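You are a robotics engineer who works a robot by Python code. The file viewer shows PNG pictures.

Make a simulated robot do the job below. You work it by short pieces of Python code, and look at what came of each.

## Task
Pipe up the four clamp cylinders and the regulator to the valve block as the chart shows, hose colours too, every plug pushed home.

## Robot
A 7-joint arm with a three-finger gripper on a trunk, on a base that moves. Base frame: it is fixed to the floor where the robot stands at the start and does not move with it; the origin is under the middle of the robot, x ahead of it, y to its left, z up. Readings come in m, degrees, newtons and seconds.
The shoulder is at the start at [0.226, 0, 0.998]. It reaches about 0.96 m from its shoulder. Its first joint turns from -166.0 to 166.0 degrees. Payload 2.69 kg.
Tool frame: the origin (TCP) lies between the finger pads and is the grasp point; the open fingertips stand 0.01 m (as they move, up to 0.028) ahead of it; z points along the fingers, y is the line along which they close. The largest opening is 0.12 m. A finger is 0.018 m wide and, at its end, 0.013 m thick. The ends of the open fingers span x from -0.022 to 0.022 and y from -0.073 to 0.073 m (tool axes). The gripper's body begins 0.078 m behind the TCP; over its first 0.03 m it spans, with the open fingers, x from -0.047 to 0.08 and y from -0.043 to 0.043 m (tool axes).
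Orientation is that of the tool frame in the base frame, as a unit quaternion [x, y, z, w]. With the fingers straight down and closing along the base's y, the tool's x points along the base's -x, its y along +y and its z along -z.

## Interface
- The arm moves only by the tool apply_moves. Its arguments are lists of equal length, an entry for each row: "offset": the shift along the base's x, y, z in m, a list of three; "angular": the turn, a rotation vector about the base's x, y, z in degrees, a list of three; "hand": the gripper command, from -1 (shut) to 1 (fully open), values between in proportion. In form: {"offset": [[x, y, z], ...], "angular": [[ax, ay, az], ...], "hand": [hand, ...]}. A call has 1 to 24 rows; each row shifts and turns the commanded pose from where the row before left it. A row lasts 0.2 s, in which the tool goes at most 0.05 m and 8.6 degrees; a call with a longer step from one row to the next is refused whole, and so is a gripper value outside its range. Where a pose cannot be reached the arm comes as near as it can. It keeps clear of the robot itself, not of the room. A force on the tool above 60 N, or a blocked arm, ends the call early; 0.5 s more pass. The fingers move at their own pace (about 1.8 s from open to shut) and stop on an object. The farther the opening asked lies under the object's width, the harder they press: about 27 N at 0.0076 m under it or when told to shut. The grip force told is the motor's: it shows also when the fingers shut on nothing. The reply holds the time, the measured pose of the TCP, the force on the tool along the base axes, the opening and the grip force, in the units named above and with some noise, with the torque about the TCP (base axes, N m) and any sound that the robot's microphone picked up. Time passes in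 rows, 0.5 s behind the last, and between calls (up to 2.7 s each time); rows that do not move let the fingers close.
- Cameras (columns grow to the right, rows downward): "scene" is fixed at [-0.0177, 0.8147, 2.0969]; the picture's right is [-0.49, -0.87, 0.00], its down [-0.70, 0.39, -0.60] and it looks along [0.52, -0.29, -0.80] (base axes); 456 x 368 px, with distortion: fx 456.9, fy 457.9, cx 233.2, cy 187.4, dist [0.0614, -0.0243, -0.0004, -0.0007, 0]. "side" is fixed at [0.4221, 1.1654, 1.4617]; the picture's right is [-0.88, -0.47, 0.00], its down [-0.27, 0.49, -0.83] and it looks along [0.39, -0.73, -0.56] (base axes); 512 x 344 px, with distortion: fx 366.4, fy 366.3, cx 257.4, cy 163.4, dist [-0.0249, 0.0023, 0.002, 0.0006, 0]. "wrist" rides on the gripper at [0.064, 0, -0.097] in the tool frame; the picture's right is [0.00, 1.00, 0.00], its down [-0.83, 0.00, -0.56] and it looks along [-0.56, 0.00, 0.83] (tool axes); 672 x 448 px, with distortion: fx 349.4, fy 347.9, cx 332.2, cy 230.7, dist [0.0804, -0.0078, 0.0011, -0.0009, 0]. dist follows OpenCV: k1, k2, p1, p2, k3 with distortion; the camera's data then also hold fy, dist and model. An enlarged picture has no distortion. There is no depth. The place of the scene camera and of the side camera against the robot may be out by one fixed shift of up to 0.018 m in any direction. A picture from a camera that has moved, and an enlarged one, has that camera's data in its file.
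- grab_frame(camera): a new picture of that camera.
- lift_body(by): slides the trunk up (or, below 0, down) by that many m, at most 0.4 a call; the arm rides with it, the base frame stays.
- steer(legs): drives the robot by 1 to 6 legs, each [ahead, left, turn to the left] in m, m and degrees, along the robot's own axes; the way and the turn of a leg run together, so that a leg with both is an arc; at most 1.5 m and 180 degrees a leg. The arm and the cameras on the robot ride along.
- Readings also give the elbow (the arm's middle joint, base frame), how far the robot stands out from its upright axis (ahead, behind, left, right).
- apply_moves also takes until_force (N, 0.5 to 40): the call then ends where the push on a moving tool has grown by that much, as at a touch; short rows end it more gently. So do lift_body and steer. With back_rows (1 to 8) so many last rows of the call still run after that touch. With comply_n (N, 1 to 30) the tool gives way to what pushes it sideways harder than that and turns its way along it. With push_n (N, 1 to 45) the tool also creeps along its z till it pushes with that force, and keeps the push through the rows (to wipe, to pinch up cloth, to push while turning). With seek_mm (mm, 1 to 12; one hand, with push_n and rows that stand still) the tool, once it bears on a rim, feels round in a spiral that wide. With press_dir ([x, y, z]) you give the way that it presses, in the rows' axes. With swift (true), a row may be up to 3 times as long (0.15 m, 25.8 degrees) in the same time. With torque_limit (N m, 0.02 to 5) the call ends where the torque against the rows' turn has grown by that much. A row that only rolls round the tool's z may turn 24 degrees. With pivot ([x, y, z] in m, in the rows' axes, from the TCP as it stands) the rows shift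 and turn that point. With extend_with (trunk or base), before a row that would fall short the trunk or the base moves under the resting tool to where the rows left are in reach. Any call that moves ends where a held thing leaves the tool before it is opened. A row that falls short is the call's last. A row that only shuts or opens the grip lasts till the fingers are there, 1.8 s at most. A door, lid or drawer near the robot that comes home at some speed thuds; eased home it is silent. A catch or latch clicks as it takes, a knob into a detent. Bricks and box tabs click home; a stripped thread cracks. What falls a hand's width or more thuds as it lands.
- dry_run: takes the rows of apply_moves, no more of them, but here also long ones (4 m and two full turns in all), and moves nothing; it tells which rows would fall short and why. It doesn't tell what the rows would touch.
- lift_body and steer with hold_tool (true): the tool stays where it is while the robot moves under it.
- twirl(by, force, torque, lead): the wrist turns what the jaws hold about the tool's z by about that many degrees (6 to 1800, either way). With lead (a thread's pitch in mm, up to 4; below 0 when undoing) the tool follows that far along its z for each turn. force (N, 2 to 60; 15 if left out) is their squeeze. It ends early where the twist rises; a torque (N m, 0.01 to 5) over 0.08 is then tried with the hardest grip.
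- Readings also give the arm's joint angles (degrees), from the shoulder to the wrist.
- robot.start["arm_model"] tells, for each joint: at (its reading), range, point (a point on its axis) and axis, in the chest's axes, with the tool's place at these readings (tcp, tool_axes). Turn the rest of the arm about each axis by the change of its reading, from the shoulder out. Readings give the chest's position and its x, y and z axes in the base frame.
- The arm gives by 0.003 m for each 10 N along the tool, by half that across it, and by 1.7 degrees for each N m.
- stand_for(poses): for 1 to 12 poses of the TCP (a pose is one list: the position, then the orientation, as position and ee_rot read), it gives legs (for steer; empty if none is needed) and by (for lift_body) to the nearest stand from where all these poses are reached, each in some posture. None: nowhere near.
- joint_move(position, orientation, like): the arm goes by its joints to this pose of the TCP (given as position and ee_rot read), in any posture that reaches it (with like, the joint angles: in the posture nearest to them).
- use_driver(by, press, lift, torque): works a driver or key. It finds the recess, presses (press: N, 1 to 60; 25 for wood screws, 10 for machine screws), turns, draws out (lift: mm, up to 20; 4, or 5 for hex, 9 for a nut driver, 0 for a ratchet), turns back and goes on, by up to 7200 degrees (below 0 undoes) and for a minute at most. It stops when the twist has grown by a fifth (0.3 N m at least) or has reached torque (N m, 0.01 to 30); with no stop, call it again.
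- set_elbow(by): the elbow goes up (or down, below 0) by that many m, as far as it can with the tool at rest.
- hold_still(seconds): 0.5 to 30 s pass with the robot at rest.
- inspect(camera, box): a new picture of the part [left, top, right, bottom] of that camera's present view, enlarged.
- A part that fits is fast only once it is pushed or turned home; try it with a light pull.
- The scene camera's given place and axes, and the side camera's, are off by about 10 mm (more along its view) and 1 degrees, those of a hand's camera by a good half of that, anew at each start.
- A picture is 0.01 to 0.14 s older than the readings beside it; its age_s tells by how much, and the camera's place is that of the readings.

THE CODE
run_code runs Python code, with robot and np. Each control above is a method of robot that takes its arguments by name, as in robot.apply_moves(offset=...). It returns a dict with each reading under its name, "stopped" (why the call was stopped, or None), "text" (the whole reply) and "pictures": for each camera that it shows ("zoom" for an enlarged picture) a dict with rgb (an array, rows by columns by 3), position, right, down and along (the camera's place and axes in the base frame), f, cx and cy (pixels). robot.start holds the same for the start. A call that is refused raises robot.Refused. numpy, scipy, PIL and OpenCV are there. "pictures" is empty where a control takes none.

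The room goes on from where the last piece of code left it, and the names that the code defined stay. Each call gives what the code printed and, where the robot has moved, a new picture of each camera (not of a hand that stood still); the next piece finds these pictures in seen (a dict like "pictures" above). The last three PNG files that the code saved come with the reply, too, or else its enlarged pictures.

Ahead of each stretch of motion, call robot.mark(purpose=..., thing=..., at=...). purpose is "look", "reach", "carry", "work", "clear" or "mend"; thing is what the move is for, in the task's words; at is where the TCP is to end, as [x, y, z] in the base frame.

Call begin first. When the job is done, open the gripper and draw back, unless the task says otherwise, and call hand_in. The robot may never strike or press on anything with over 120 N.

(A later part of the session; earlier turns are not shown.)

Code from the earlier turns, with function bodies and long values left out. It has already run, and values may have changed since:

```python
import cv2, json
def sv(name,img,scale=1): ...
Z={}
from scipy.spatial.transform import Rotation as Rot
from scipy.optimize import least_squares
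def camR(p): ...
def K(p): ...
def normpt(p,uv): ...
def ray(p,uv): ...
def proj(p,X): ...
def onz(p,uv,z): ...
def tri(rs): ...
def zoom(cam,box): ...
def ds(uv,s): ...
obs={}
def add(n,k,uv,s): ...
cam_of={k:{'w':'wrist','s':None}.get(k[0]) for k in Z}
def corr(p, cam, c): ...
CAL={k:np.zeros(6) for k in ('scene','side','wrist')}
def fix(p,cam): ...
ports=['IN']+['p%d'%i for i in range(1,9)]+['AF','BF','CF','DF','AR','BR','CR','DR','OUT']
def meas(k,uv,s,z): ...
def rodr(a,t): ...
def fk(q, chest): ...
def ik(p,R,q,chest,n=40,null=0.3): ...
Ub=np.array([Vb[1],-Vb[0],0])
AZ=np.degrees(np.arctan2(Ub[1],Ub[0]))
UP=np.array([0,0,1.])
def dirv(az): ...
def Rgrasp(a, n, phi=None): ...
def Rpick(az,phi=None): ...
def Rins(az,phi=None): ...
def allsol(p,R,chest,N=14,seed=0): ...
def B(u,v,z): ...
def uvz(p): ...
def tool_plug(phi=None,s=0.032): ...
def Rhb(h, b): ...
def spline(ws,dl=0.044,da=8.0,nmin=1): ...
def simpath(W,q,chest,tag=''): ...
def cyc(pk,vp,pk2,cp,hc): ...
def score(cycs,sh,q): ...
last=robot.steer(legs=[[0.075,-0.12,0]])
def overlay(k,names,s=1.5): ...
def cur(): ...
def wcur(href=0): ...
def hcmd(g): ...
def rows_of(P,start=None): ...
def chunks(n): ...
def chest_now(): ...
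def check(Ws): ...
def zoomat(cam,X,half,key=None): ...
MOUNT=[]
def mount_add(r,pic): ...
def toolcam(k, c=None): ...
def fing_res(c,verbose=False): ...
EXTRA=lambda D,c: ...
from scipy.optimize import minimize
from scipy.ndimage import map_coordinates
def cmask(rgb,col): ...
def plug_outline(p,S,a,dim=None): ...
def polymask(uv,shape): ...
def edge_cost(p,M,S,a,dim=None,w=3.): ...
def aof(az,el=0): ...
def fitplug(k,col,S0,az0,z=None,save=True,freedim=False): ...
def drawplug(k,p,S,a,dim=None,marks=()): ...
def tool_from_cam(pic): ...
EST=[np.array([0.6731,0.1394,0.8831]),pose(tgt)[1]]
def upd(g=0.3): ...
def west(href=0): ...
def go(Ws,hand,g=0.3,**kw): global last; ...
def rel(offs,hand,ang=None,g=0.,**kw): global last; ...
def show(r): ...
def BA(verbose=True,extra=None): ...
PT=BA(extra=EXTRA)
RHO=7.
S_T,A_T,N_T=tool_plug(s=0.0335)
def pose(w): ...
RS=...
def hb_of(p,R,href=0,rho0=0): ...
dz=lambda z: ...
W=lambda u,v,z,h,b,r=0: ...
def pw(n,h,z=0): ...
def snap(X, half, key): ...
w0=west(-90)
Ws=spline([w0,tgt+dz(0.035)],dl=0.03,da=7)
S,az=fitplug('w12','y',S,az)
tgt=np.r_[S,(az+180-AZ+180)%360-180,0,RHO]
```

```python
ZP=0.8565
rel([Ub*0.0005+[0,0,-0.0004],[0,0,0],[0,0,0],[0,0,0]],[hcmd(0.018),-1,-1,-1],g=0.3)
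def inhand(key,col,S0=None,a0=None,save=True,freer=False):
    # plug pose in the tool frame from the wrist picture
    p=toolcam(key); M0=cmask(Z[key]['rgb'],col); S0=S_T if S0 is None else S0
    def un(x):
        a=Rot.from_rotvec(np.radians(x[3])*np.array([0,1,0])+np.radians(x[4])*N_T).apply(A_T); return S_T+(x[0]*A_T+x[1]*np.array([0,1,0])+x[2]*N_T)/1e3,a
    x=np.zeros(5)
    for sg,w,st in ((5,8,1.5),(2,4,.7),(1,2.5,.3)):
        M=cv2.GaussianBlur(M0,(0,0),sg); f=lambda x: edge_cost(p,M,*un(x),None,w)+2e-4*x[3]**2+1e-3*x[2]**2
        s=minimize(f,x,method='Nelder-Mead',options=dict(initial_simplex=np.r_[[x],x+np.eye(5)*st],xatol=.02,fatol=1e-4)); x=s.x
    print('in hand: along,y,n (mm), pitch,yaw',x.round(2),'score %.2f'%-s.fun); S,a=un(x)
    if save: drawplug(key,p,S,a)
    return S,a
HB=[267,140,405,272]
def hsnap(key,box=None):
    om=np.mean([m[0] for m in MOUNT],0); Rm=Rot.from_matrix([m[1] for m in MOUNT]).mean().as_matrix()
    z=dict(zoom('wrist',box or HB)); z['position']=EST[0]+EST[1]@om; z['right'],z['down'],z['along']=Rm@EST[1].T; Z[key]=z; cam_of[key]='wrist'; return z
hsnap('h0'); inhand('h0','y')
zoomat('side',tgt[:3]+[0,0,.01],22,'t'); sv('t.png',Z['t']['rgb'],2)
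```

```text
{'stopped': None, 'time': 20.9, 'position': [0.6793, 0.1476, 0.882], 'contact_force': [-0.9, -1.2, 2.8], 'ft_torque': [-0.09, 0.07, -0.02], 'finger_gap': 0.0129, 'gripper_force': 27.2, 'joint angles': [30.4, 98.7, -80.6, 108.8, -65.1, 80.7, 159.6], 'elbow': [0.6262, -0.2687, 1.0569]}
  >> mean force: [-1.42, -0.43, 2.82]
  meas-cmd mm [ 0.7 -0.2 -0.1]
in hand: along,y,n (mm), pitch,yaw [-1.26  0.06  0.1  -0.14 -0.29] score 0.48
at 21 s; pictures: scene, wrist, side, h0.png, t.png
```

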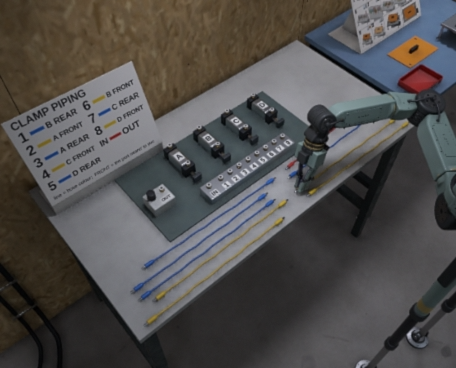

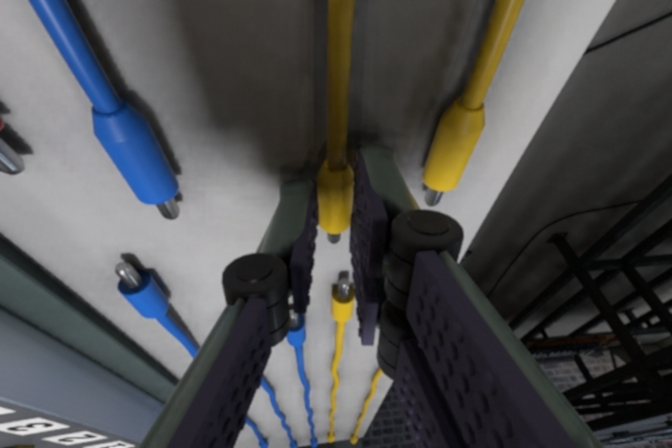

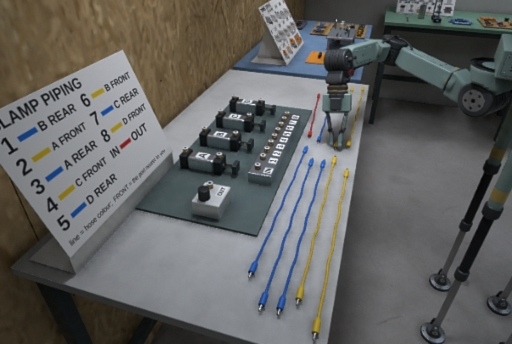

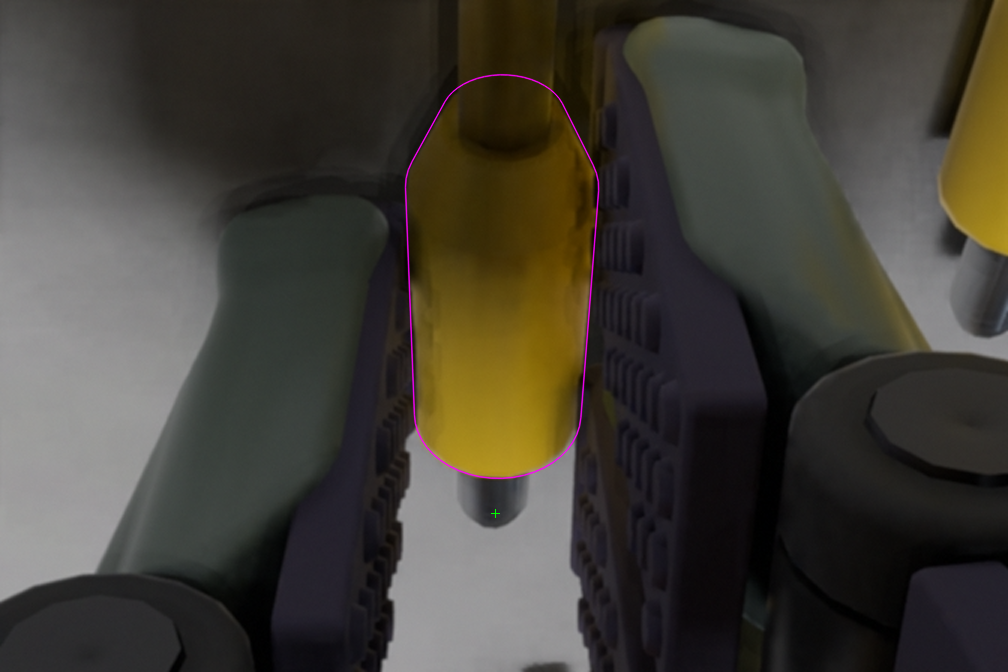

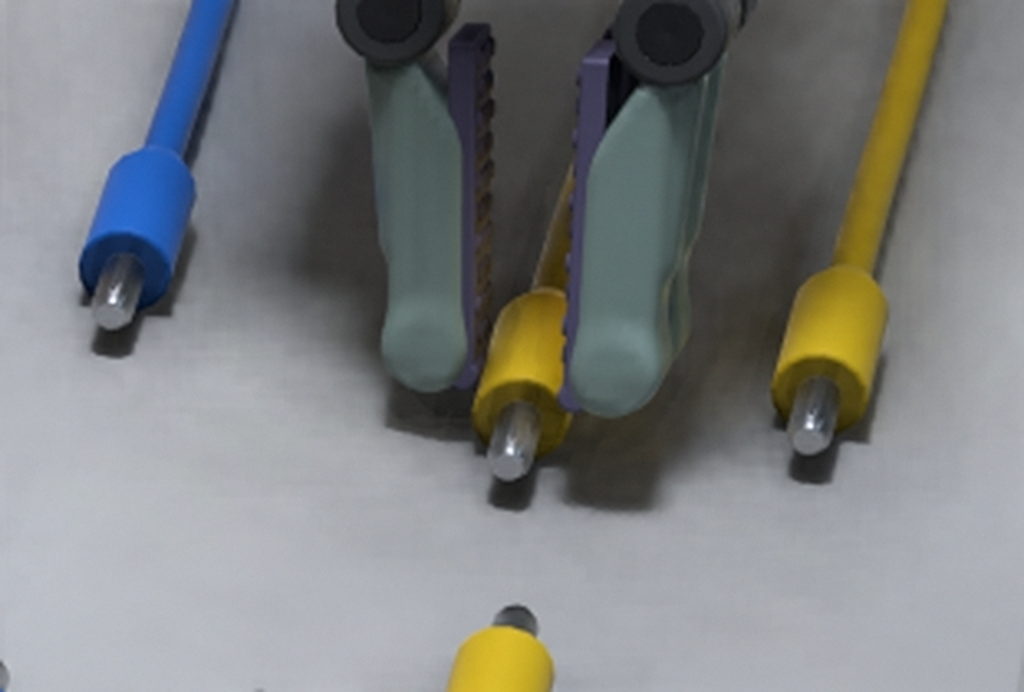

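```python
robot.mark(purpose='carry',thing='yellow hose, plug to valve port 4',at=pose(pw('p4',0))[0].round(3).tolist())
w0=west(-90); go([w0+dz(z) for z in (0.004,0.014,0.03)],-1)
hsnap('h1'); inhand('h1','y')
zoomat('side',tgt[:3]+[0,0,.03],30,'t'); sv('t.png',Z['t']['rgb'],2)
```

```text
{'stopped': None, 'time': 22.0, 'position': [0.6786, 0.1481, 0.9099], 'contact_force': [-0.1, -0.7, 0.2], 'ft_torque': [0.01, 0.07, -0.01], 'finger_gap': 0.0129, 'gripper_force': 27.1, 'joint angles': [30.1, 100.9, -78.0, 107.3, -62.4, 82.6, 159.6], 'elbow': [0.6217, -0.2646, 1.072]}
  meas-cmd mm [-0.2  0.4 -2.2] deg [-0.01  0.16  0.03]
in hand: along,y,n (mm), pitch,yaw [ 1.67  0.01  2.16 -1.61 -0.08] score 0.56
at 22 s; pictures: scene, wrist, side, h1.png, t.png
```

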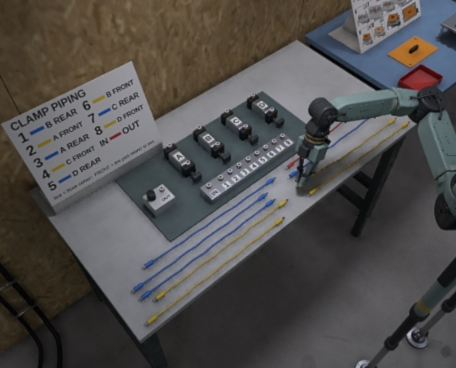

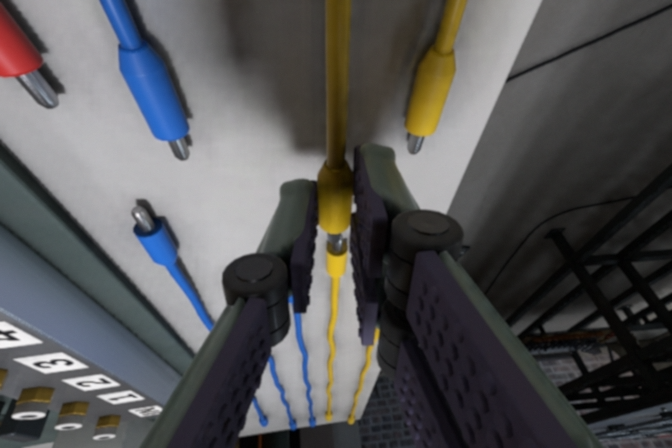

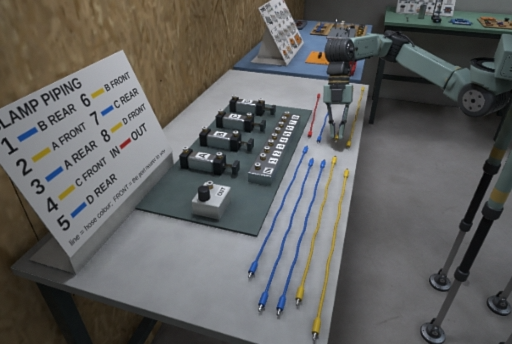

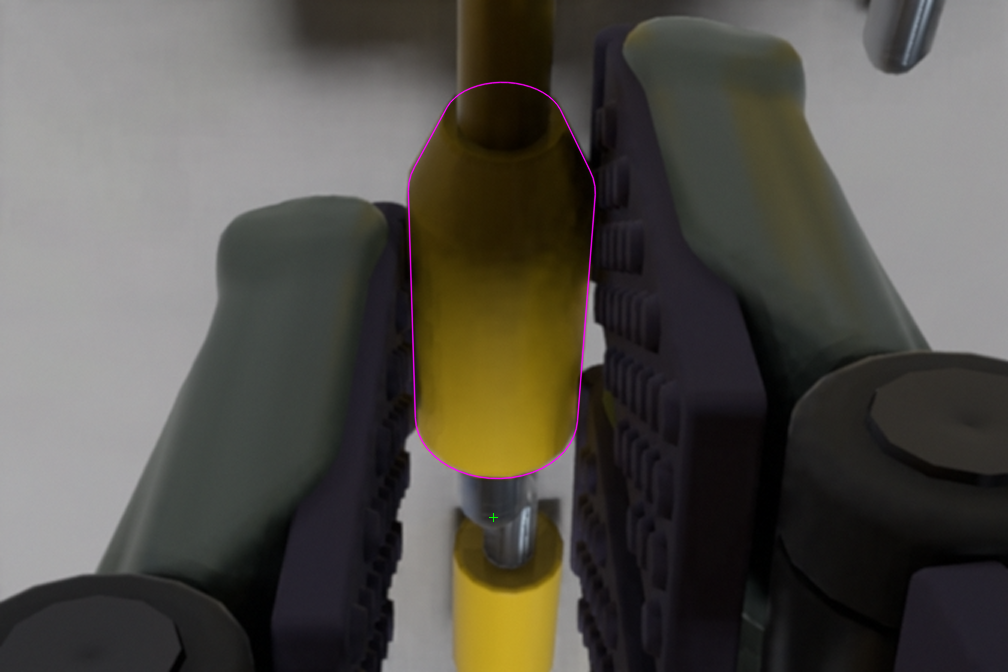

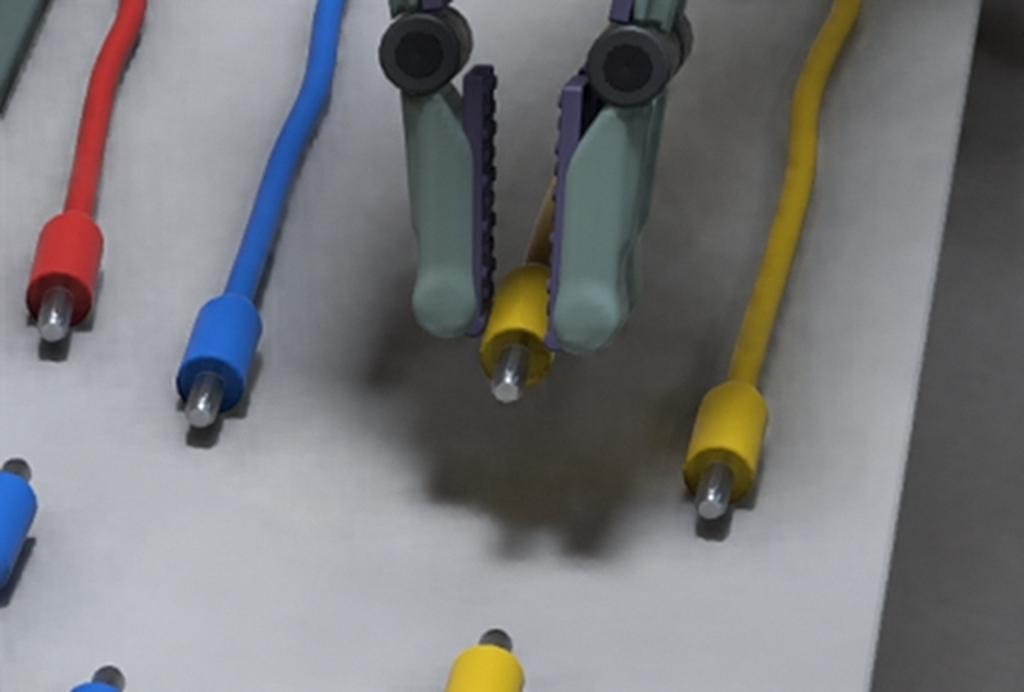

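```python
w0=west(-90); end=pw('p4',0,0.025); u,v,_=uvz(PT['p4'])
Ws=spline([w0,W(-0.06,v-0.015,0.95,-15,75),end+dz(0.008),end],dl=0.035); check(Ws)
go(Ws,-1)
hsnap('h2',[267,150,405,300]); inhand('h2','y',save=False); overlay('h2',PT)
zoomat('side',end[:3],32,'t'); overlay('t',['p4'],2)
```

```text
model 17 err 0.0000 q [   9.  109.  -98.  115. -147.   87.  105.] minmarg [138.   6.  49.  32.  17.   8.  17.] elbow zmin 1.10 maxstep 10.0
dry: every row is in reach
{'stopped': None, 'time': 25.9, 'position': [0.8164, 0.2528, 0.9499], 'contact_force': [-0.1, -0.2, -0.2], 'ft_torque': [0.02, -0.01, 0.02], 'finger_gap': 0.0129, 'gripper_force': 26.9, 'joint angles': [8.8, 109.7, -98.5, 115.3, -146.2, 86.8, 105.3], 'elbow': [0.6418, -0.1355, 1.1143]}
  meas-cmd mm [ 0.5 -1.1  1.4] deg [-0.2   0.12  0.32]
in hand: along,y,n (mm), pitch,yaw [ 1.96 -0.08  2.85 -2.3   0.04] score 0.56
p3 (84, 481) p4 (489, 484) p5 (891, 488) 
p4 (516, 473)
at 29 s; pictures: scene, wrist, side, h2.png, t.png
```

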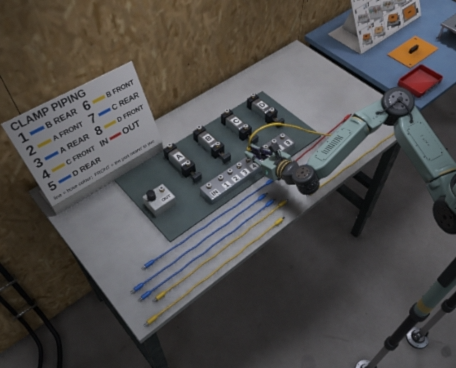

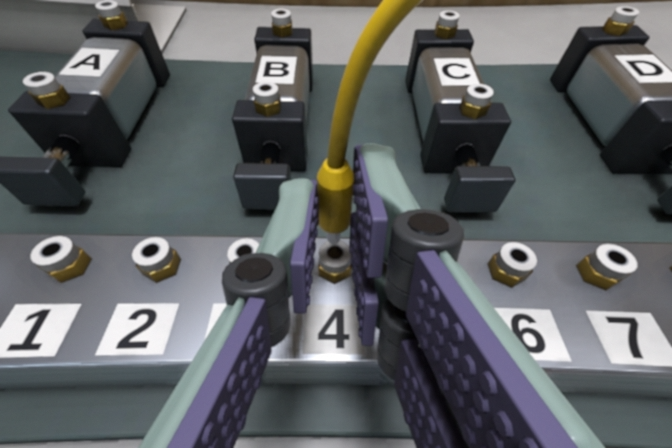

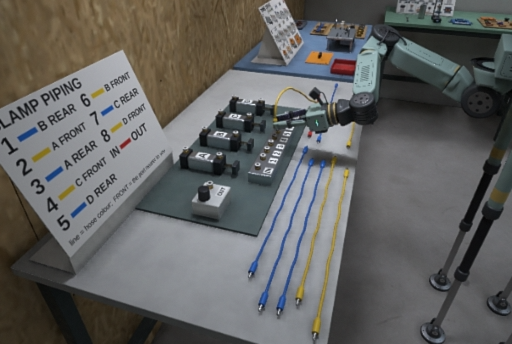

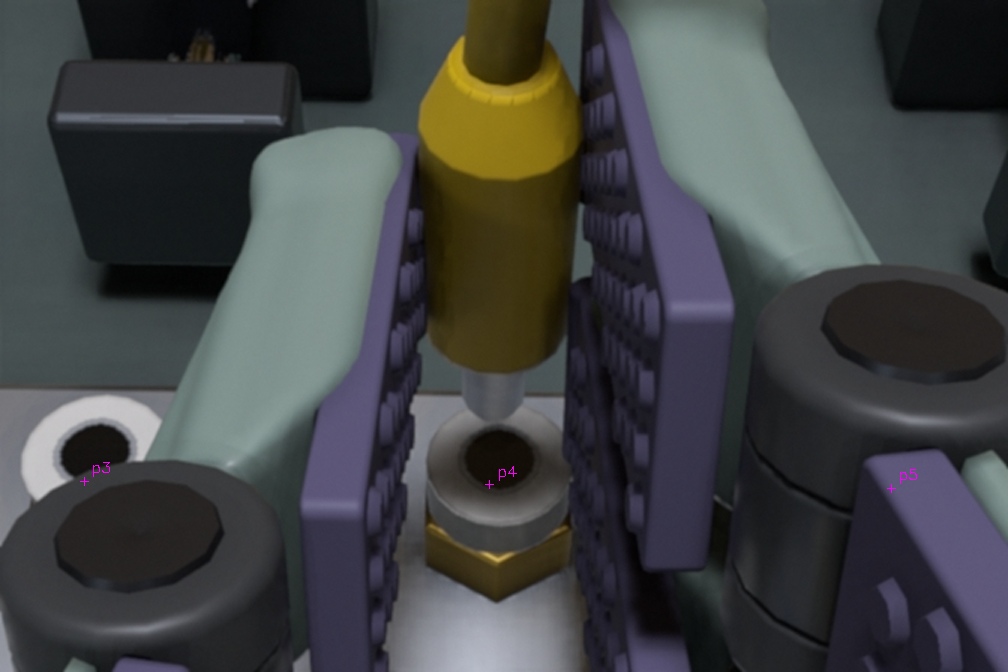

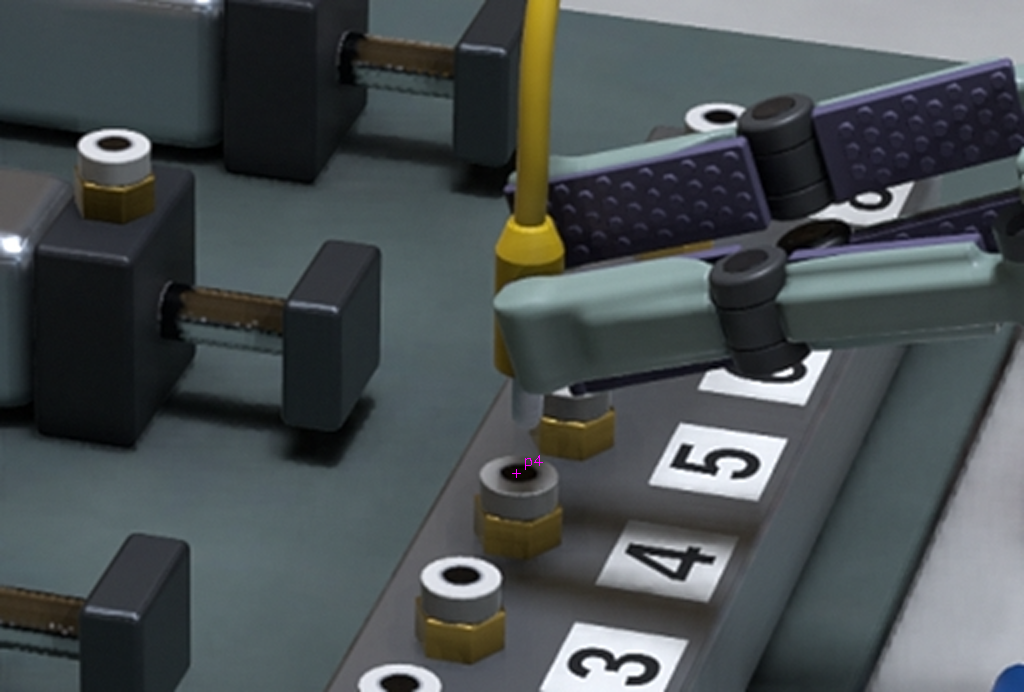

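```python
def findport(k,n,rng=0.006,X=None):
    p=fix(Z[k],cam_of[k]); G=cv2.GaussianBlur(Z[k]['rgb'].astype(np.float32).mean(2),(0,0),0.8); X=PT[n] if X is None else X
    t=np.linspace(0,2*np.pi,32,endpoint=False)[:,None]; c=np.cos(t)*[1,0,0]+np.sin(t)*[0,1,0]; c0=proj(p,X)[0]
    ring=lambda r: proj(p,X+r*c)-c0
    inner=np.r_[ring(.001),ring(.002),ring(.0026)]; outer=np.r_[ring(.0046),ring(.0056),ring(.0064)]
    m=int(np.abs(ring(rng)).max())+1; st=max(1,m//14); d=np.stack(np.meshgrid(np.arange(-m,m+1,st),np.arange(-m,m+1,st)),-1).reshape(-1,2).astype(float)
    def sc(D):
        g=lambda Q: map_coordinates(G,[(D[:,None,1]+Q[None,:,1]+c0[1]),(D[:,None,0]+Q[None,:,0]+c0[0])],order=1,mode='nearest')
        o=g(outer); i=g(inner); return np.log(np.percentile(o,30,axis=1)+12)-np.log(np.percentile(i,75,axis=1)+12)
    s=sc(d); b=d[s.argmax()]+c0
    # centroid of the dark hole
    msk=polymask(ring(.0050)+b,G.shape)>0.5
    if msk.sum()<6: return b,0.
    lo=np.percentile(G[msk],10); hi=np.median(map_coordinates(G,[outer[:,1]+b[1],outer[:,0]+b[0]],order=1,mode='nearest'))
    for it in range(3):
        msk=polymask(ring(.0048)+b,G.shape); wgt=np.clip(((lo+hi)/2-G)/max((hi-lo)*.3,1)+.5,0,1)*msk; yy,xx=np.nonzero(wgt); ww=wgt[yy,xx]
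        if len(ww): b=np.array([xx@ww,yy@ww])/ww.sum()
    return b,s.max()
def addports(names,tag,cam='wrist',half=56,minsc=0.7):
    out={}
    for n in names:
        k=tag+n
        if cam=='wrist': snap(PT[n],half,k)
        else: zoomat(cam,PT[n],half,k)
        b,s=findport(k,n); pr=proj(fix(Z[k],cam),PT[n])[0]; print(n,b.round(1),(b-pr).round(1),round(float(s),2),end=' | ')
        if s>minsc: obs[n].append((k,tuple(b))); out[n]=b
    print(); return out
addports(['p1','p2','p4','p6','p7','AF','BF','CF','AR','BR','CR','DR'],'a_')
addports(['IN','p1','p2','p3','p4','AF','BF','CF','AR','BR','CR','OUT'],'as_','side',half=30)
PT=BA(extra=EXTRA); fing_res(CAL['wrist'],True)
for n in ['IN','p4','p8','CF','DR','OUT','y4i','b4i','ri']: print(n,PT[n].round(4))
overlay('h2',PT); overlay('t',['p4'],2)
```

```text
p1 [301.1 192.4] [ 19.2 -40.8] 2.14 | p2 [348.3 194.1] [ 17.8 -38. ] 2.1 | p4 [346.8 204. ] [ 12.9 -29.5] 1.07 | p6 [352.2 198.8] [ 16.9 -32.1] 2.01 | p7 [354.3 194.1] [ 18.9 -35.3] 2.15 | AF [232.8 206.9] [  9.6 -32.6] 1.24 | BF [348.4 202.4] [  9.9 -30.1] 1.74 | CF [352.2 202.3] [ 13.7 -29.9] 1.76 | AR [350.9  35.5] [  7.9 -30.5] 0.95 | BR [348.5  79. ] [ 10.3 -31.6] 1.48 | CR [349.1  89.2] [ 12.  -31.7] 1.5 | DR [396.3  73.6] [ 18.9 -31.8] 1.52 | 
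IN [260.4 174.5] [ 0.2 -0.5] 1.97 | p1 [263.7 175.3] [ 1.2 -1. ] 1.88 | p2 [264.1 177.8] [ 0.9 -0.6] 1.91 | p3 [262.7 179.4] [ 0.6 -0.4] 1.83 | p4 [260.4 176.5] [ 2.1 -0.4] 1.34 | AF [256.9 177.3] [0.1 0.6] 1.92 | BF [260.  180.1] [1.1 0.2] 1.73 | CF [265.3 176.3] [1.3 0.4] 1.44 | AR [258.8 179. ] [-0.1  0. ] 1.68 | BR [259.4 177.8] [-0.4 -0.5] 1.65 | CR [258.8 175.8] [ 0.4 -0.5] 1.39 | OUT [262.2 179.2] [0.  0.2] 1.9 | 
cost 8369.390637650675 406
scene [-47.   30.5   8. ] [-2.65  0.72 -2.81]
side [-27.2  15.5 -27.7] [-2.8   2.88 -6.57]
wrist [ -5.  -34.6 -22.2] [9.08 0.05 2.23]
[[ 17.4   1.4 -11.6  -4.7  -0.7  -2.2]
 [ 18.8   0.4 -11.9  -3.4   0.3  -1.1]
 [ 23.2  27.2 -19.1  -3.   -0.4   0.6]
 [ -0.7   0.6  30.8   2.8  -0.8   0.6]
 [ 25.9   6.2  -2.7  -1.5   1.7   0.4]
 [-39.6 -29.1 172.1  14.1  -1.1   2.3]]
zt 0.03783024519071408 [  0.8  15.1   0.2   2.2  -0.   -0.1  -0.4 -10.7  13.4   5.8  11.8  -5.8
 -28.6  30.3 -25.4  17.  -24.4  11.8 -23.    0.3] cam [ 0.1055 -0.0061 -0.0957]
IN [0.8465 0.4459 0.9118]
p4 [0.8755 0.2709 0.9115]
p8 [0.9081 0.0999 0.9116]
CF [0.9997 0.201  0.9413]
DR [1.1277 0.0848 0.9499]
OUT [0.9012 0.5937 0.9374]
y4i [0.6658 0.1619 0.8304]
b4i [0.7689 0.1789 0.8333]
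ri [0.8104 0.1588 0.8312]
p3 (197, 146) p4 (488, 172) p5 (812, 184) 
p4 (519, 472)
at 37 s; pictures: h2.png, t.png
```

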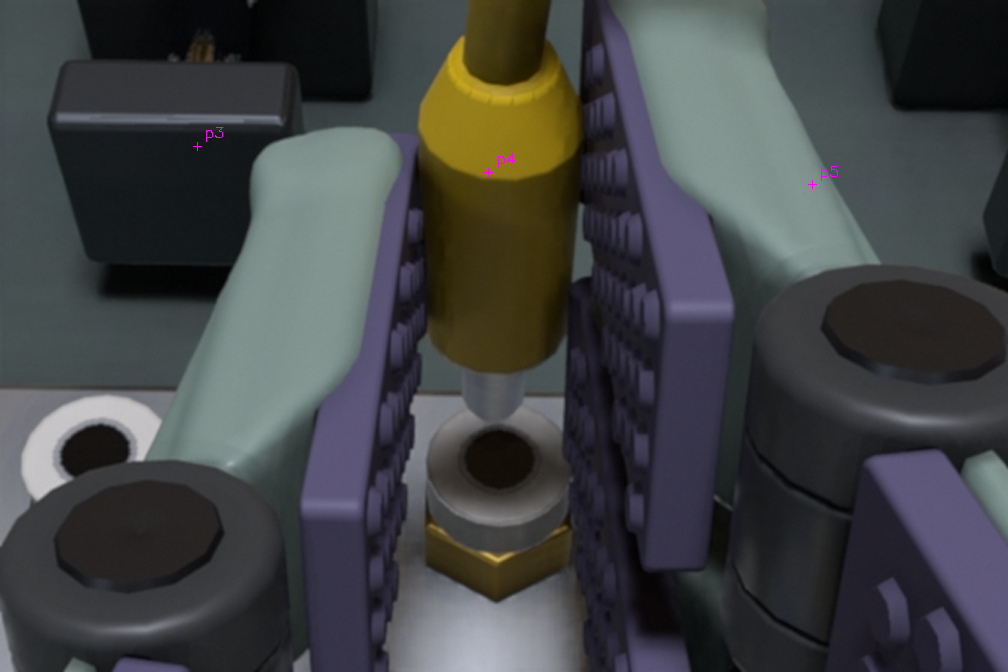

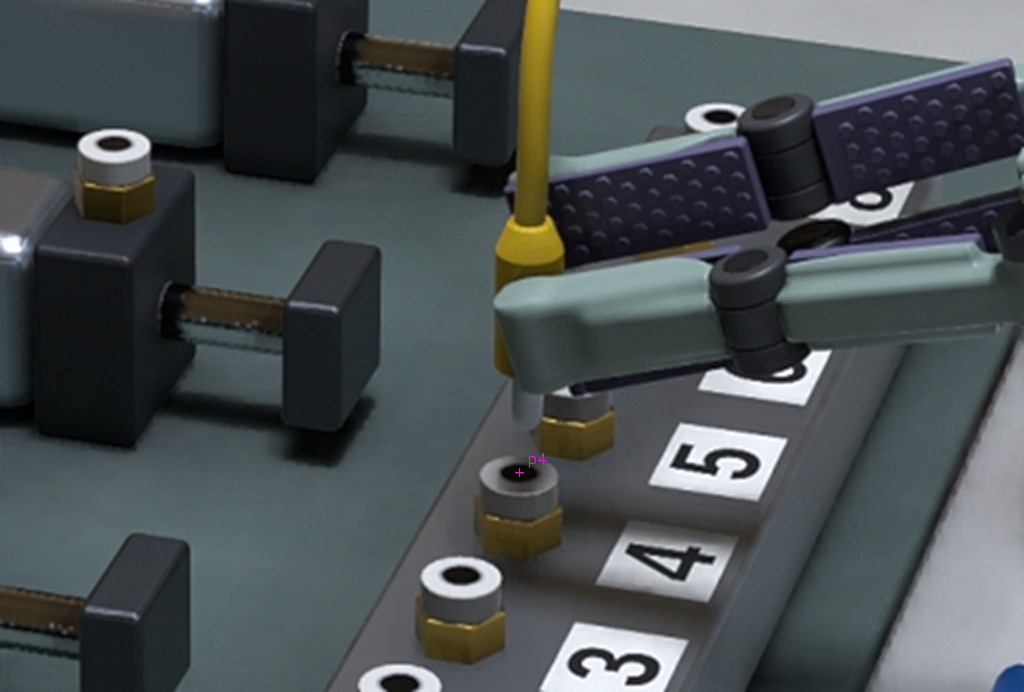

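```python
Z['ih']=Z['h2']; cam_of['ih']='wrist'
Z['h1']=zoom('scene',[115,245,205,335]); Z['h2']=zoom('scene',[250,150,340,235]); cam_of['h1']=cam_of['h2']='scene'
CAL['scene']=np.r_[[.0087,.002,-.0108],np.radians([-.42,-.65,-.29])]; CAL['side']=np.r_[[-.0012,-.016,-.0145],np.radians([-.54,-.05,-.03])]; CAL['wrist']=np.r_[[-.0008,-.0041,.0106],np.radians([-.35,-.17,.44])]
PT={n:tri([ray(fix(Z[k],cam_of[k]),uv) for k,uv in obs[n]])[0] for n in obs if len(obs[n])>1}
PT=BA(extra=EXTRA); fing_res(CAL['wrist'],True)
for n in ports+['y4i','b4i','ri']: print(n,PT[n].round(4),end='; ')
overlay('ih',PT); overlay('t',['p4'],2)
```

```text
cost 34.18763802586139 400
scene [ 8.7  2.3 -7.2] [-0.39 -0.64 -0.39]
side [  0.6 -14.1 -12.4] [-0.53 -0.12 -0.11]
wrist [-0.8 -4.3 10.3] [-0.23 -0.11  0.4 ]
[[ 0.1 -0.   0.  -0.  -0.   0. ]
 [-0.2 -0.2  0.3  0.  -0.1  0. ]
 [-0.2  0.2 -0.  -0.   0.1 -0.1]
 [ 2.1 -0.3  0.4 -0.1  0.1  0. ]
 [-0.6  0.3 -0.7  0.1  0.   0. ]]
zt 0.02690482511301602 [ 0.2  0.8 -0.1 -1.3 -0.1  1.4 -0.1 -0.9  0.5  1.   0.3 -1.3 -0.4 -0.1
  0.3 -0.3  0.2  0.4 -0.2 -1.1] cam [ 0.0623 -0.0016 -0.0856]
IN [0.8102 0.4282 0.9026]; p1 [0.8196 0.3795 0.9026]; p2 [0.8272 0.3392 0.9027]; p3 [0.8348 0.2988 0.9027]; p4 [0.8423 0.2586 0.9026]; p5 [0.8505 0.2185 0.9026]; p6 [0.8579 0.178  0.9026]; p7 [0.8655 0.1378 0.9027]; p8 [0.8733 0.0975 0.9026]; AF [0.919  0.4489 0.916 ]; BF [0.9434 0.3215 0.9161]; CF [0.9675 0.1939 0.9161]; DF [0.9919 0.066  0.916 ]; AR [1.02   0.468  0.9161]; BR [1.0441 0.3406 0.9161]; CR [1.0685 0.213  0.9161]; DR [1.0929 0.0855 0.9161]; OUT [0.8679 0.5691 0.9126]; y4i [0.6369 0.153  0.855 ]; b4i [0.7313 0.1664 0.8552]; ri [0.7678 0.1489 0.8549]; p3 (90, 466) p4 (494, 474) p5 (896, 474) 
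p4 (518, 473)
at 37 s; pictures: ih.png, t.png
```

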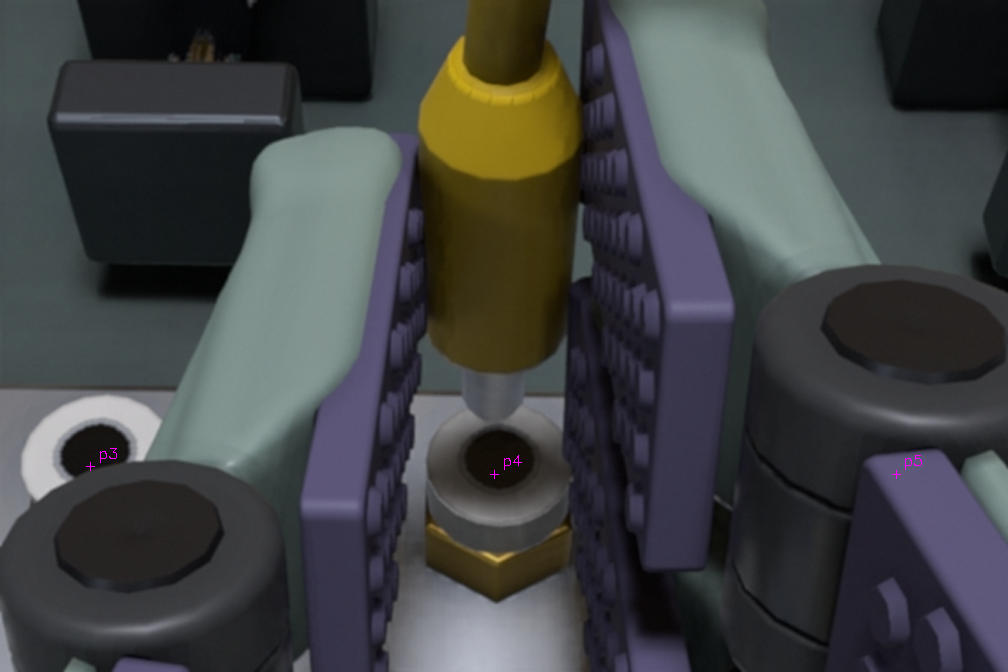

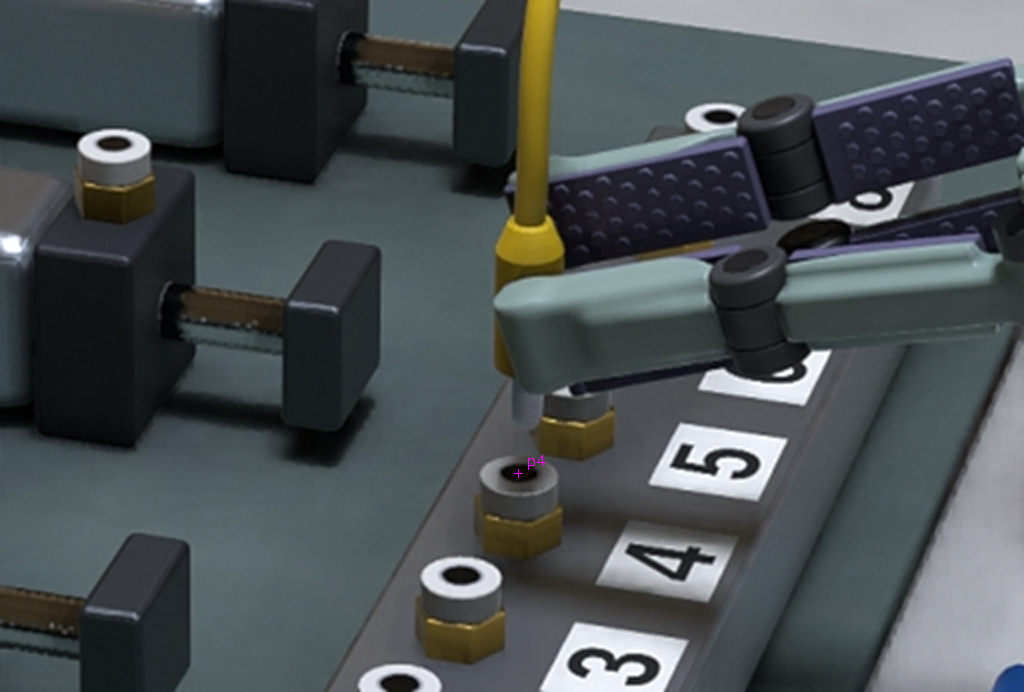

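```python
TIP=0.0130
def anchored(k,n,alts=()):
    p=fix(Z[k],cam_of[k]); best=None
    for m in (n,)+tuple(alts):
        u,v=proj(p,PT[m])[0]; Hh,Ww=Z[k]['rgb'].shape[:2]
        if not (15<u<Ww-15 and 15<v<Hh-15): continue
        b,s=findport(k,m,0.005 if cam_of[k]=='wrist' else 0.002)
        if s>0.8: best=(m,b,s); break
    if best is None: print('  no anchor in',k); return p,False
    m,b,s=best; o,d=ray(p,b); w=PT[m]-o; sh=w-d*(w@d); p['position']=p['position']+sh; print('  anchor',k,m,'shift mm',(sh*1e3).round(1),'sc %.2f'%s); return p,True
def tile(ims):
    h=min(i.shape[0] for i in ims); return np.concatenate([cv2.resize(i,(int(i.shape[1]*h/i.shape[0]),h),interpolation=cv2.INTER_AREA) for i in ims],1)
def drawn(k,p,S,a,marks=(),s=1.5,crop=None):
    im=cv2.resize(np.ascontiguousarray(Z[k]['rgb']),None,fx=s,fy=s,interpolation=cv2.INTER_CUBIC); T=lambda uv: np.round(((uv+.5)*s-.5)*16).astype(np.int32)
    cv2.polylines(im,[T(plug_outline(p,S,a))],True,(255,0,255),1,cv2.LINE_AA,4)
    for X,c in [(S+TIP*a,(0,255,0))]+[(m,(255,0,0)) for m in marks]: cv2.drawMarker(im,tuple(int(v) for v in T(proj(p,X))[0]//16),c,cv2.MARKER_CROSS,9,1)
    if crop:
        u=int(np.clip(T(proj(p,S))[0,0]//16,crop,im.shape[1]-crop)); im=im[:,u-crop:u+crop]
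    return im
def align(n,col,cams=('side','scene'),S0=None):
    Sn=EST[0]+EST[1]@S_T; an=EST[1]@A_T; ny=EST[1][:,1]; nn=EST[1]@N_T
    hsnap('al_wrist',[257,145,415,300]); V=[]
    p,ok=anchored('al_wrist',n); V.append(('al_wrist',p,1.)); Sn=Sn+(p['position']-fix(Z['al_wrist'],'wrist')['position'])
    for c in cams:
        zoomat(c,Sn+[0,0,.004],{'side':30,'scene':34}[c],'al_'+c); near=sorted(ports,key=lambda m: np.linalg.norm(PT[m]-PT[n]))[1:4]
        p,ok=anchored('al_'+c,n,near); V.append(('al_'+c,p,1.))
    def un(x): return Sn+(x[0]*an+x[1]*ny+x[2]*nn)/1e3,Rot.from_rotvec(np.radians(x[3])*ny+np.radians(x[4])*nn).apply(an)
    M0=[cmask(Z[k]['rgb'],col) for k,_,_ in V]; x=np.zeros(5) if S0 is None else np.array(S0,float)
    for sg,w,st in ((.7,1.1,1.5),(.3,.5,.7),(.15,.3,.3)):
        sc=[p['f']/np.linalg.norm(Sn-p['position'])/1e3 for _,p,_ in V]
        Ms=[cv2.GaussianBlur(m,(0,0),max(sg*c,.5)) for m,c in zip(M0,sc)]
        f=lambda x: sum(wt*edge_cost(p,m,*un(x),None,max(w*c,1.)) for (k,p,wt),m,c in zip(V,Ms,sc))+1e-4*x[3]**2
        s=minimize(f,x,method='Nelder-Mead',options=dict(initial_simplex=np.r_[[x],x+np.eye(5)*st],xatol=.03,fatol=2e-4)); x=s.x
    S,a=un(x); tip=S+TIP*a; e=tip-PT[n]
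    print('in hand along,y,n mm / pitch,yaw',x.round(2),'scores',[round(-edge_cost(p,m,S,a,None,max(.3*c,1.)),2) for (k,p,wt),m,c in zip(V,Ms,sc)])
    print('tip - hole: n %.1f y %.1f z %.1f mm; lean n %.1f y %.1f deg'%(e@nn*1e3,e@ny*1e3,e[2]*1e3,np.degrees(a@nn*0+a@(nn-nn[2]*UP)),np.degrees(a@(ny-ny[2]*UP))))
    sv('al.png',tile([drawn(k,p,S,a,[PT[n]],1.5 if k=='al_wrist' else 2,crop=230) for k,p,_ in V]))
    return S,a
Sg,ag=align('p4','y')
```

```text
anchor al_wrist p4 shift mm [-1.1  0.3 -0.7] sc 1.08
  anchor al_side p4 shift mm [ 0.2  0.2 -0.1] sc 1.34
  anchor al_scene p4 shift mm [ 0.2 -0.4  0.3] sc 0.86
in hand along,y,n mm / pitch,yaw [-0.88  0.22  0.66  0.29 -0.88] scores [np.float64(0.42), np.float64(0.27), np.float64(0.15)]
tip - hole: n -0.8 y -0.0 z 11.8 mm; lean n 0.2 y 0.9 deg
at 37 s; pictures: al.png
```

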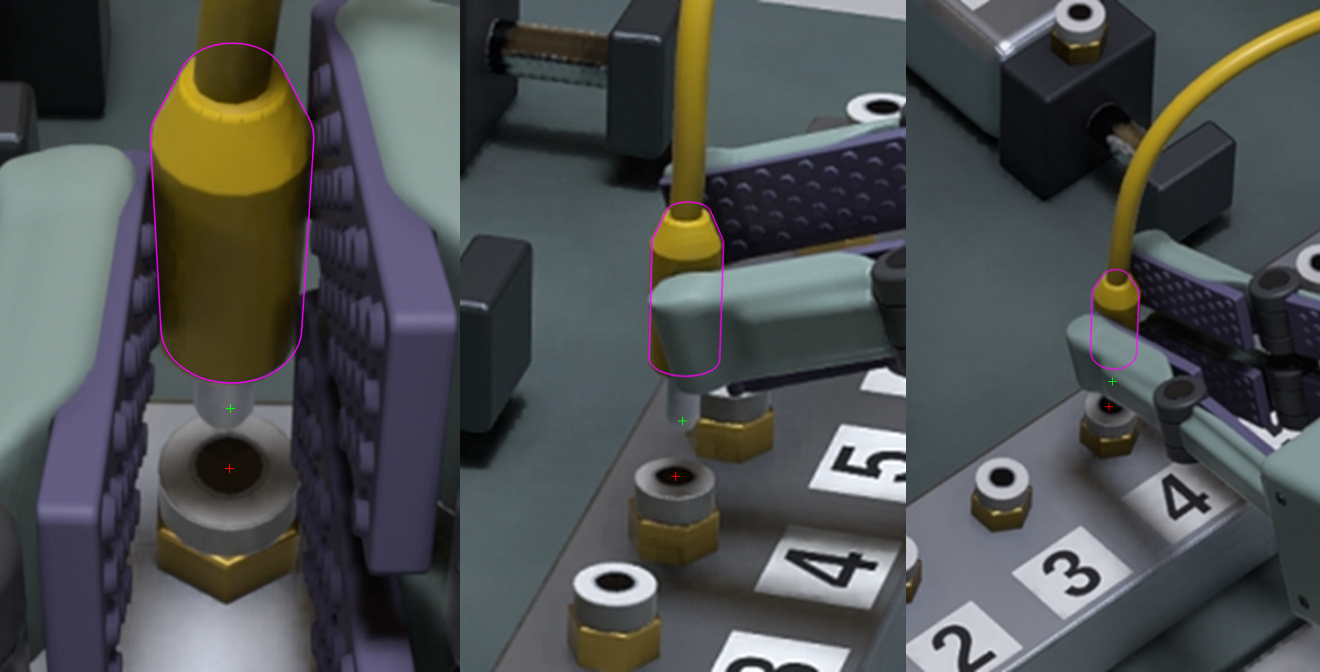

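```python
ny=EST[1][:,1].copy(); nn=EST[1]@N_T; cor=0.0008*nn+0.0006*ny; cor[2]=0; z_before=EST[0][2]
robot.mark(purpose='work',thing='yellow hose plug: push home in valve port 4',at=(EST[0]+cor-[0,0,.025]).round(3).tolist())
rel([cor+[0,0,-.005],[0,0,-.004]]+[[0,0,-.0015]]*12,-1,until_force=7)
print('went down',z_before-EST[0][2])
def look(n,s=None):
    hsnap('lk_w',[257,145,415,300]); zoomat('side',PT[n]+[0,0,.012],30,'lk_s'); zoomat('scene',PT[n]+[0,0,.012],34,'lk_c'); ims=[]
    for k,s in (('lk_w',1.5),('lk_s',2),('lk_c',2)):
        p=fix(Z[k],cam_of[k]); im=cv2.resize(np.ascontiguousarray(Z[k]['rgb']),None,fx=s,fy=s,interpolation=cv2.INTER_CUBIC); u=int(np.clip(proj(p,PT[n])[0,0]*s,230,im.shape[1]-230)); ims.append(im[:,u-230:u+230])
    sv('look.png',tile(ims))
look('p4')
```

```text
{'stopped': "stopped in row 13: the force on the tool changed by as much as was asked; the commanded pose now lies on the row's line, as far along as the tool got", 'time': 40.5, 'position': [0.8173, 0.253, 0.9289], 'contact_force': [0.7, -0.4, -0.6], 'ft_torque': [0.02, -0.01, -0.01], 'finger_gap': 0.0129, 'gripper_force': 27.0, 'joint angles': [8.3, 108.0, -100.6, 115.3, -148.9, 87.1, 106.8], 'elbow': [0.6479, -0.1328, 1.1027]}
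  >> stopped in row 13: the force on the tool changed by as much as was asked; the commanded pose now lies on the row's line, as far along as the tool got
  meas-cmd mm [ 0.3 -0.1  6.9]
went down 0.020052112662600874
at 41 s; pictures: scene, wrist, side, look.png
```

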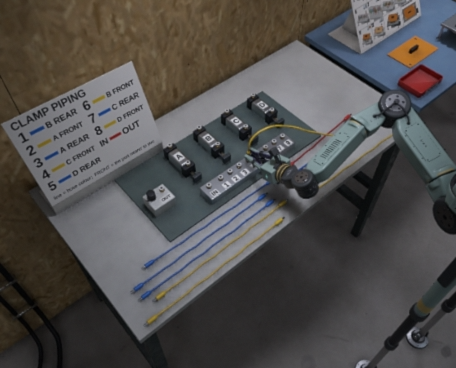

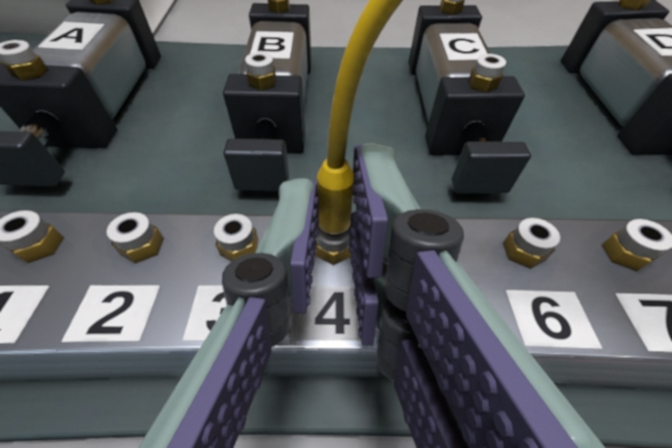

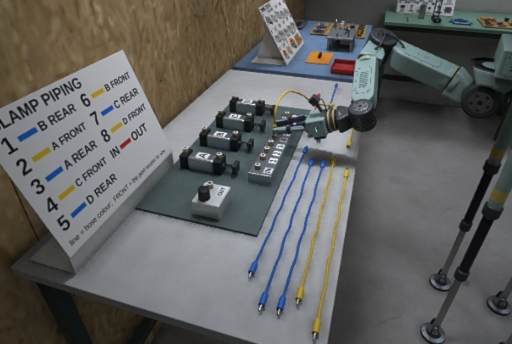

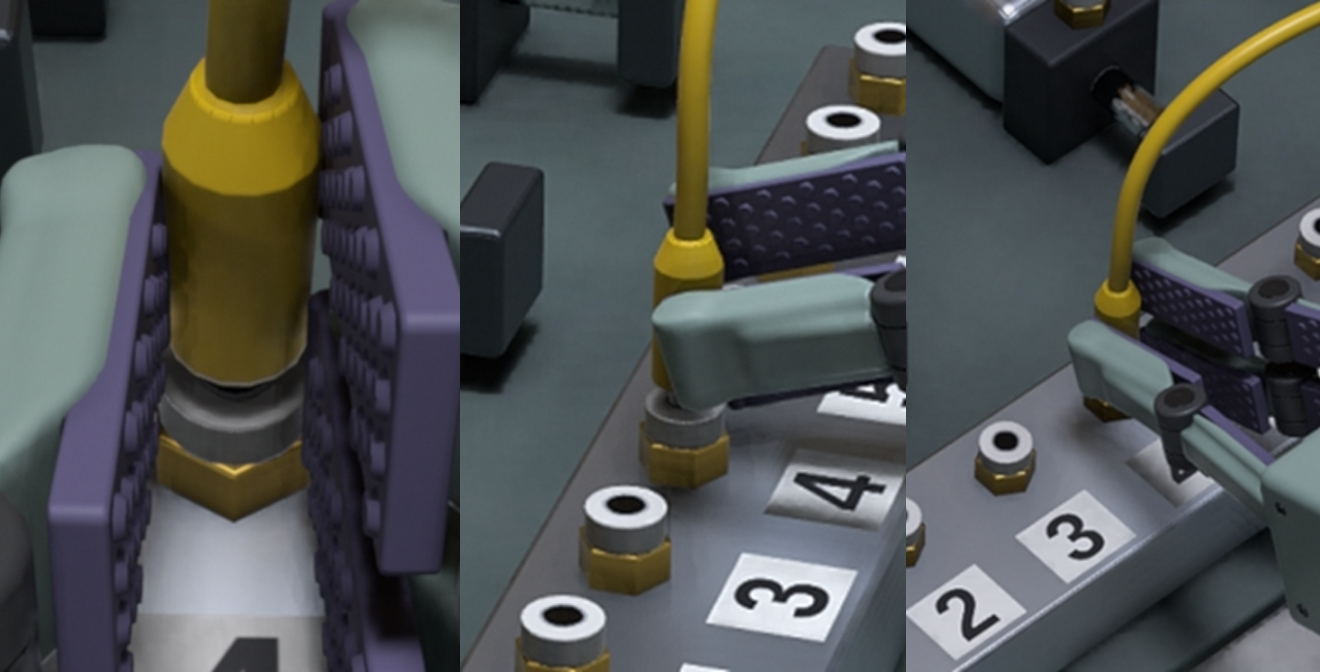

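```python
rel([[0,0,-.0012]]*11,-1,until_force=26)
print('went down',z_before-EST[0][2]); look('p4')
```

```text
{'stopped': None, 'time': 42.9, 'position': [0.8157, 0.2524, 0.9233], 'contact_force': [1.0, -0.5, 15.4], 'ft_torque': [0.07, -0.35, -0.03], 'finger_gap': 0.0129, 'gripper_force': 26.8, 'joint angles': [8.0, 107.1, -101.4, 115.3, -150.4, 87.5, 107.4], 'elbow': [0.6497, -0.1336, 1.0948]}
  >> heard: snap
  meas-cmd mm [-1.6 -0.6  7.6]
went down 0.03325211266260086
at 43 s; pictures: scene, wrist, side, look.png
```

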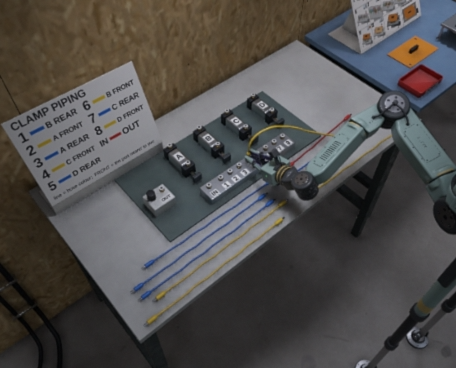

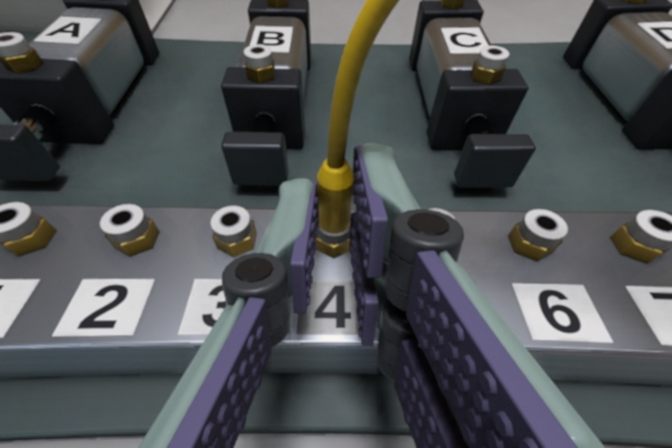

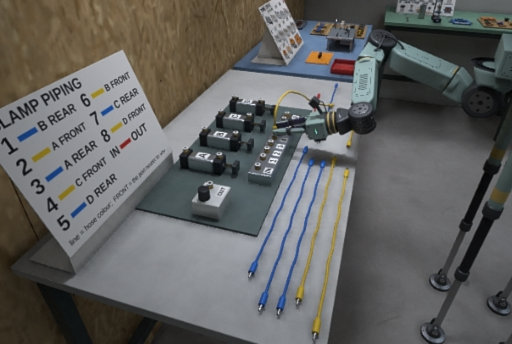

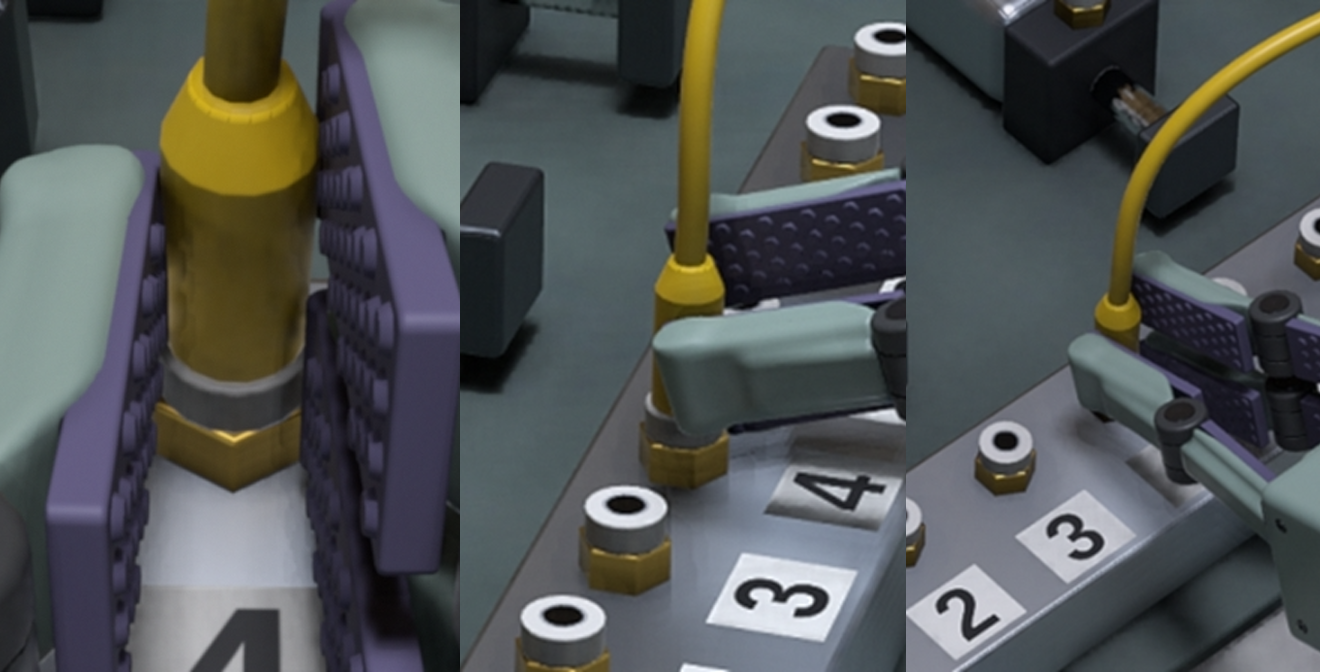

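```python
robot.mark(purpose='work',thing='yellow hose plug in port 4: light pull to check',at=(EST[0]+[0,0,.008]).round(3).tolist())
rel([[0,0,.005],[0,0,.003],[0,0,.002],[0,0,0],[0,0,0],[0,0,0]],-1)
zoomat('scene',B(-.15,-.58,.86),70,'f_c'); zoomat('side',B(-.15,-.5,.88),70,'f_s'); sv('f_c.png',Z['f_c']['rgb'],2); sv('f_s.png',Z['f_s']['rgb'],2)
look('p4')
```

```text
{'stopped': None, 'time': 44.2, 'position': [0.816, 0.2525, 0.9238], 'contact_force': [-0.7, 0.0, -2.6], 'ft_torque': [0.0, 0.02, -0.02], 'finger_gap': 0.0129, 'gripper_force': 27.5, 'joint angles': [8.2, 107.4, -100.6, 115.2, -148.8, 87.1, 106.5], 'elbow': [0.649, -0.1347, 1.0992]}
  >> mean force: [0.02, -0.05, -1.95]
  meas-cmd mm [-1.3 -0.5 -1.9]
at 44 s; pictures: scene, wrist, side, f_c.png, f_s.png, look.png
```

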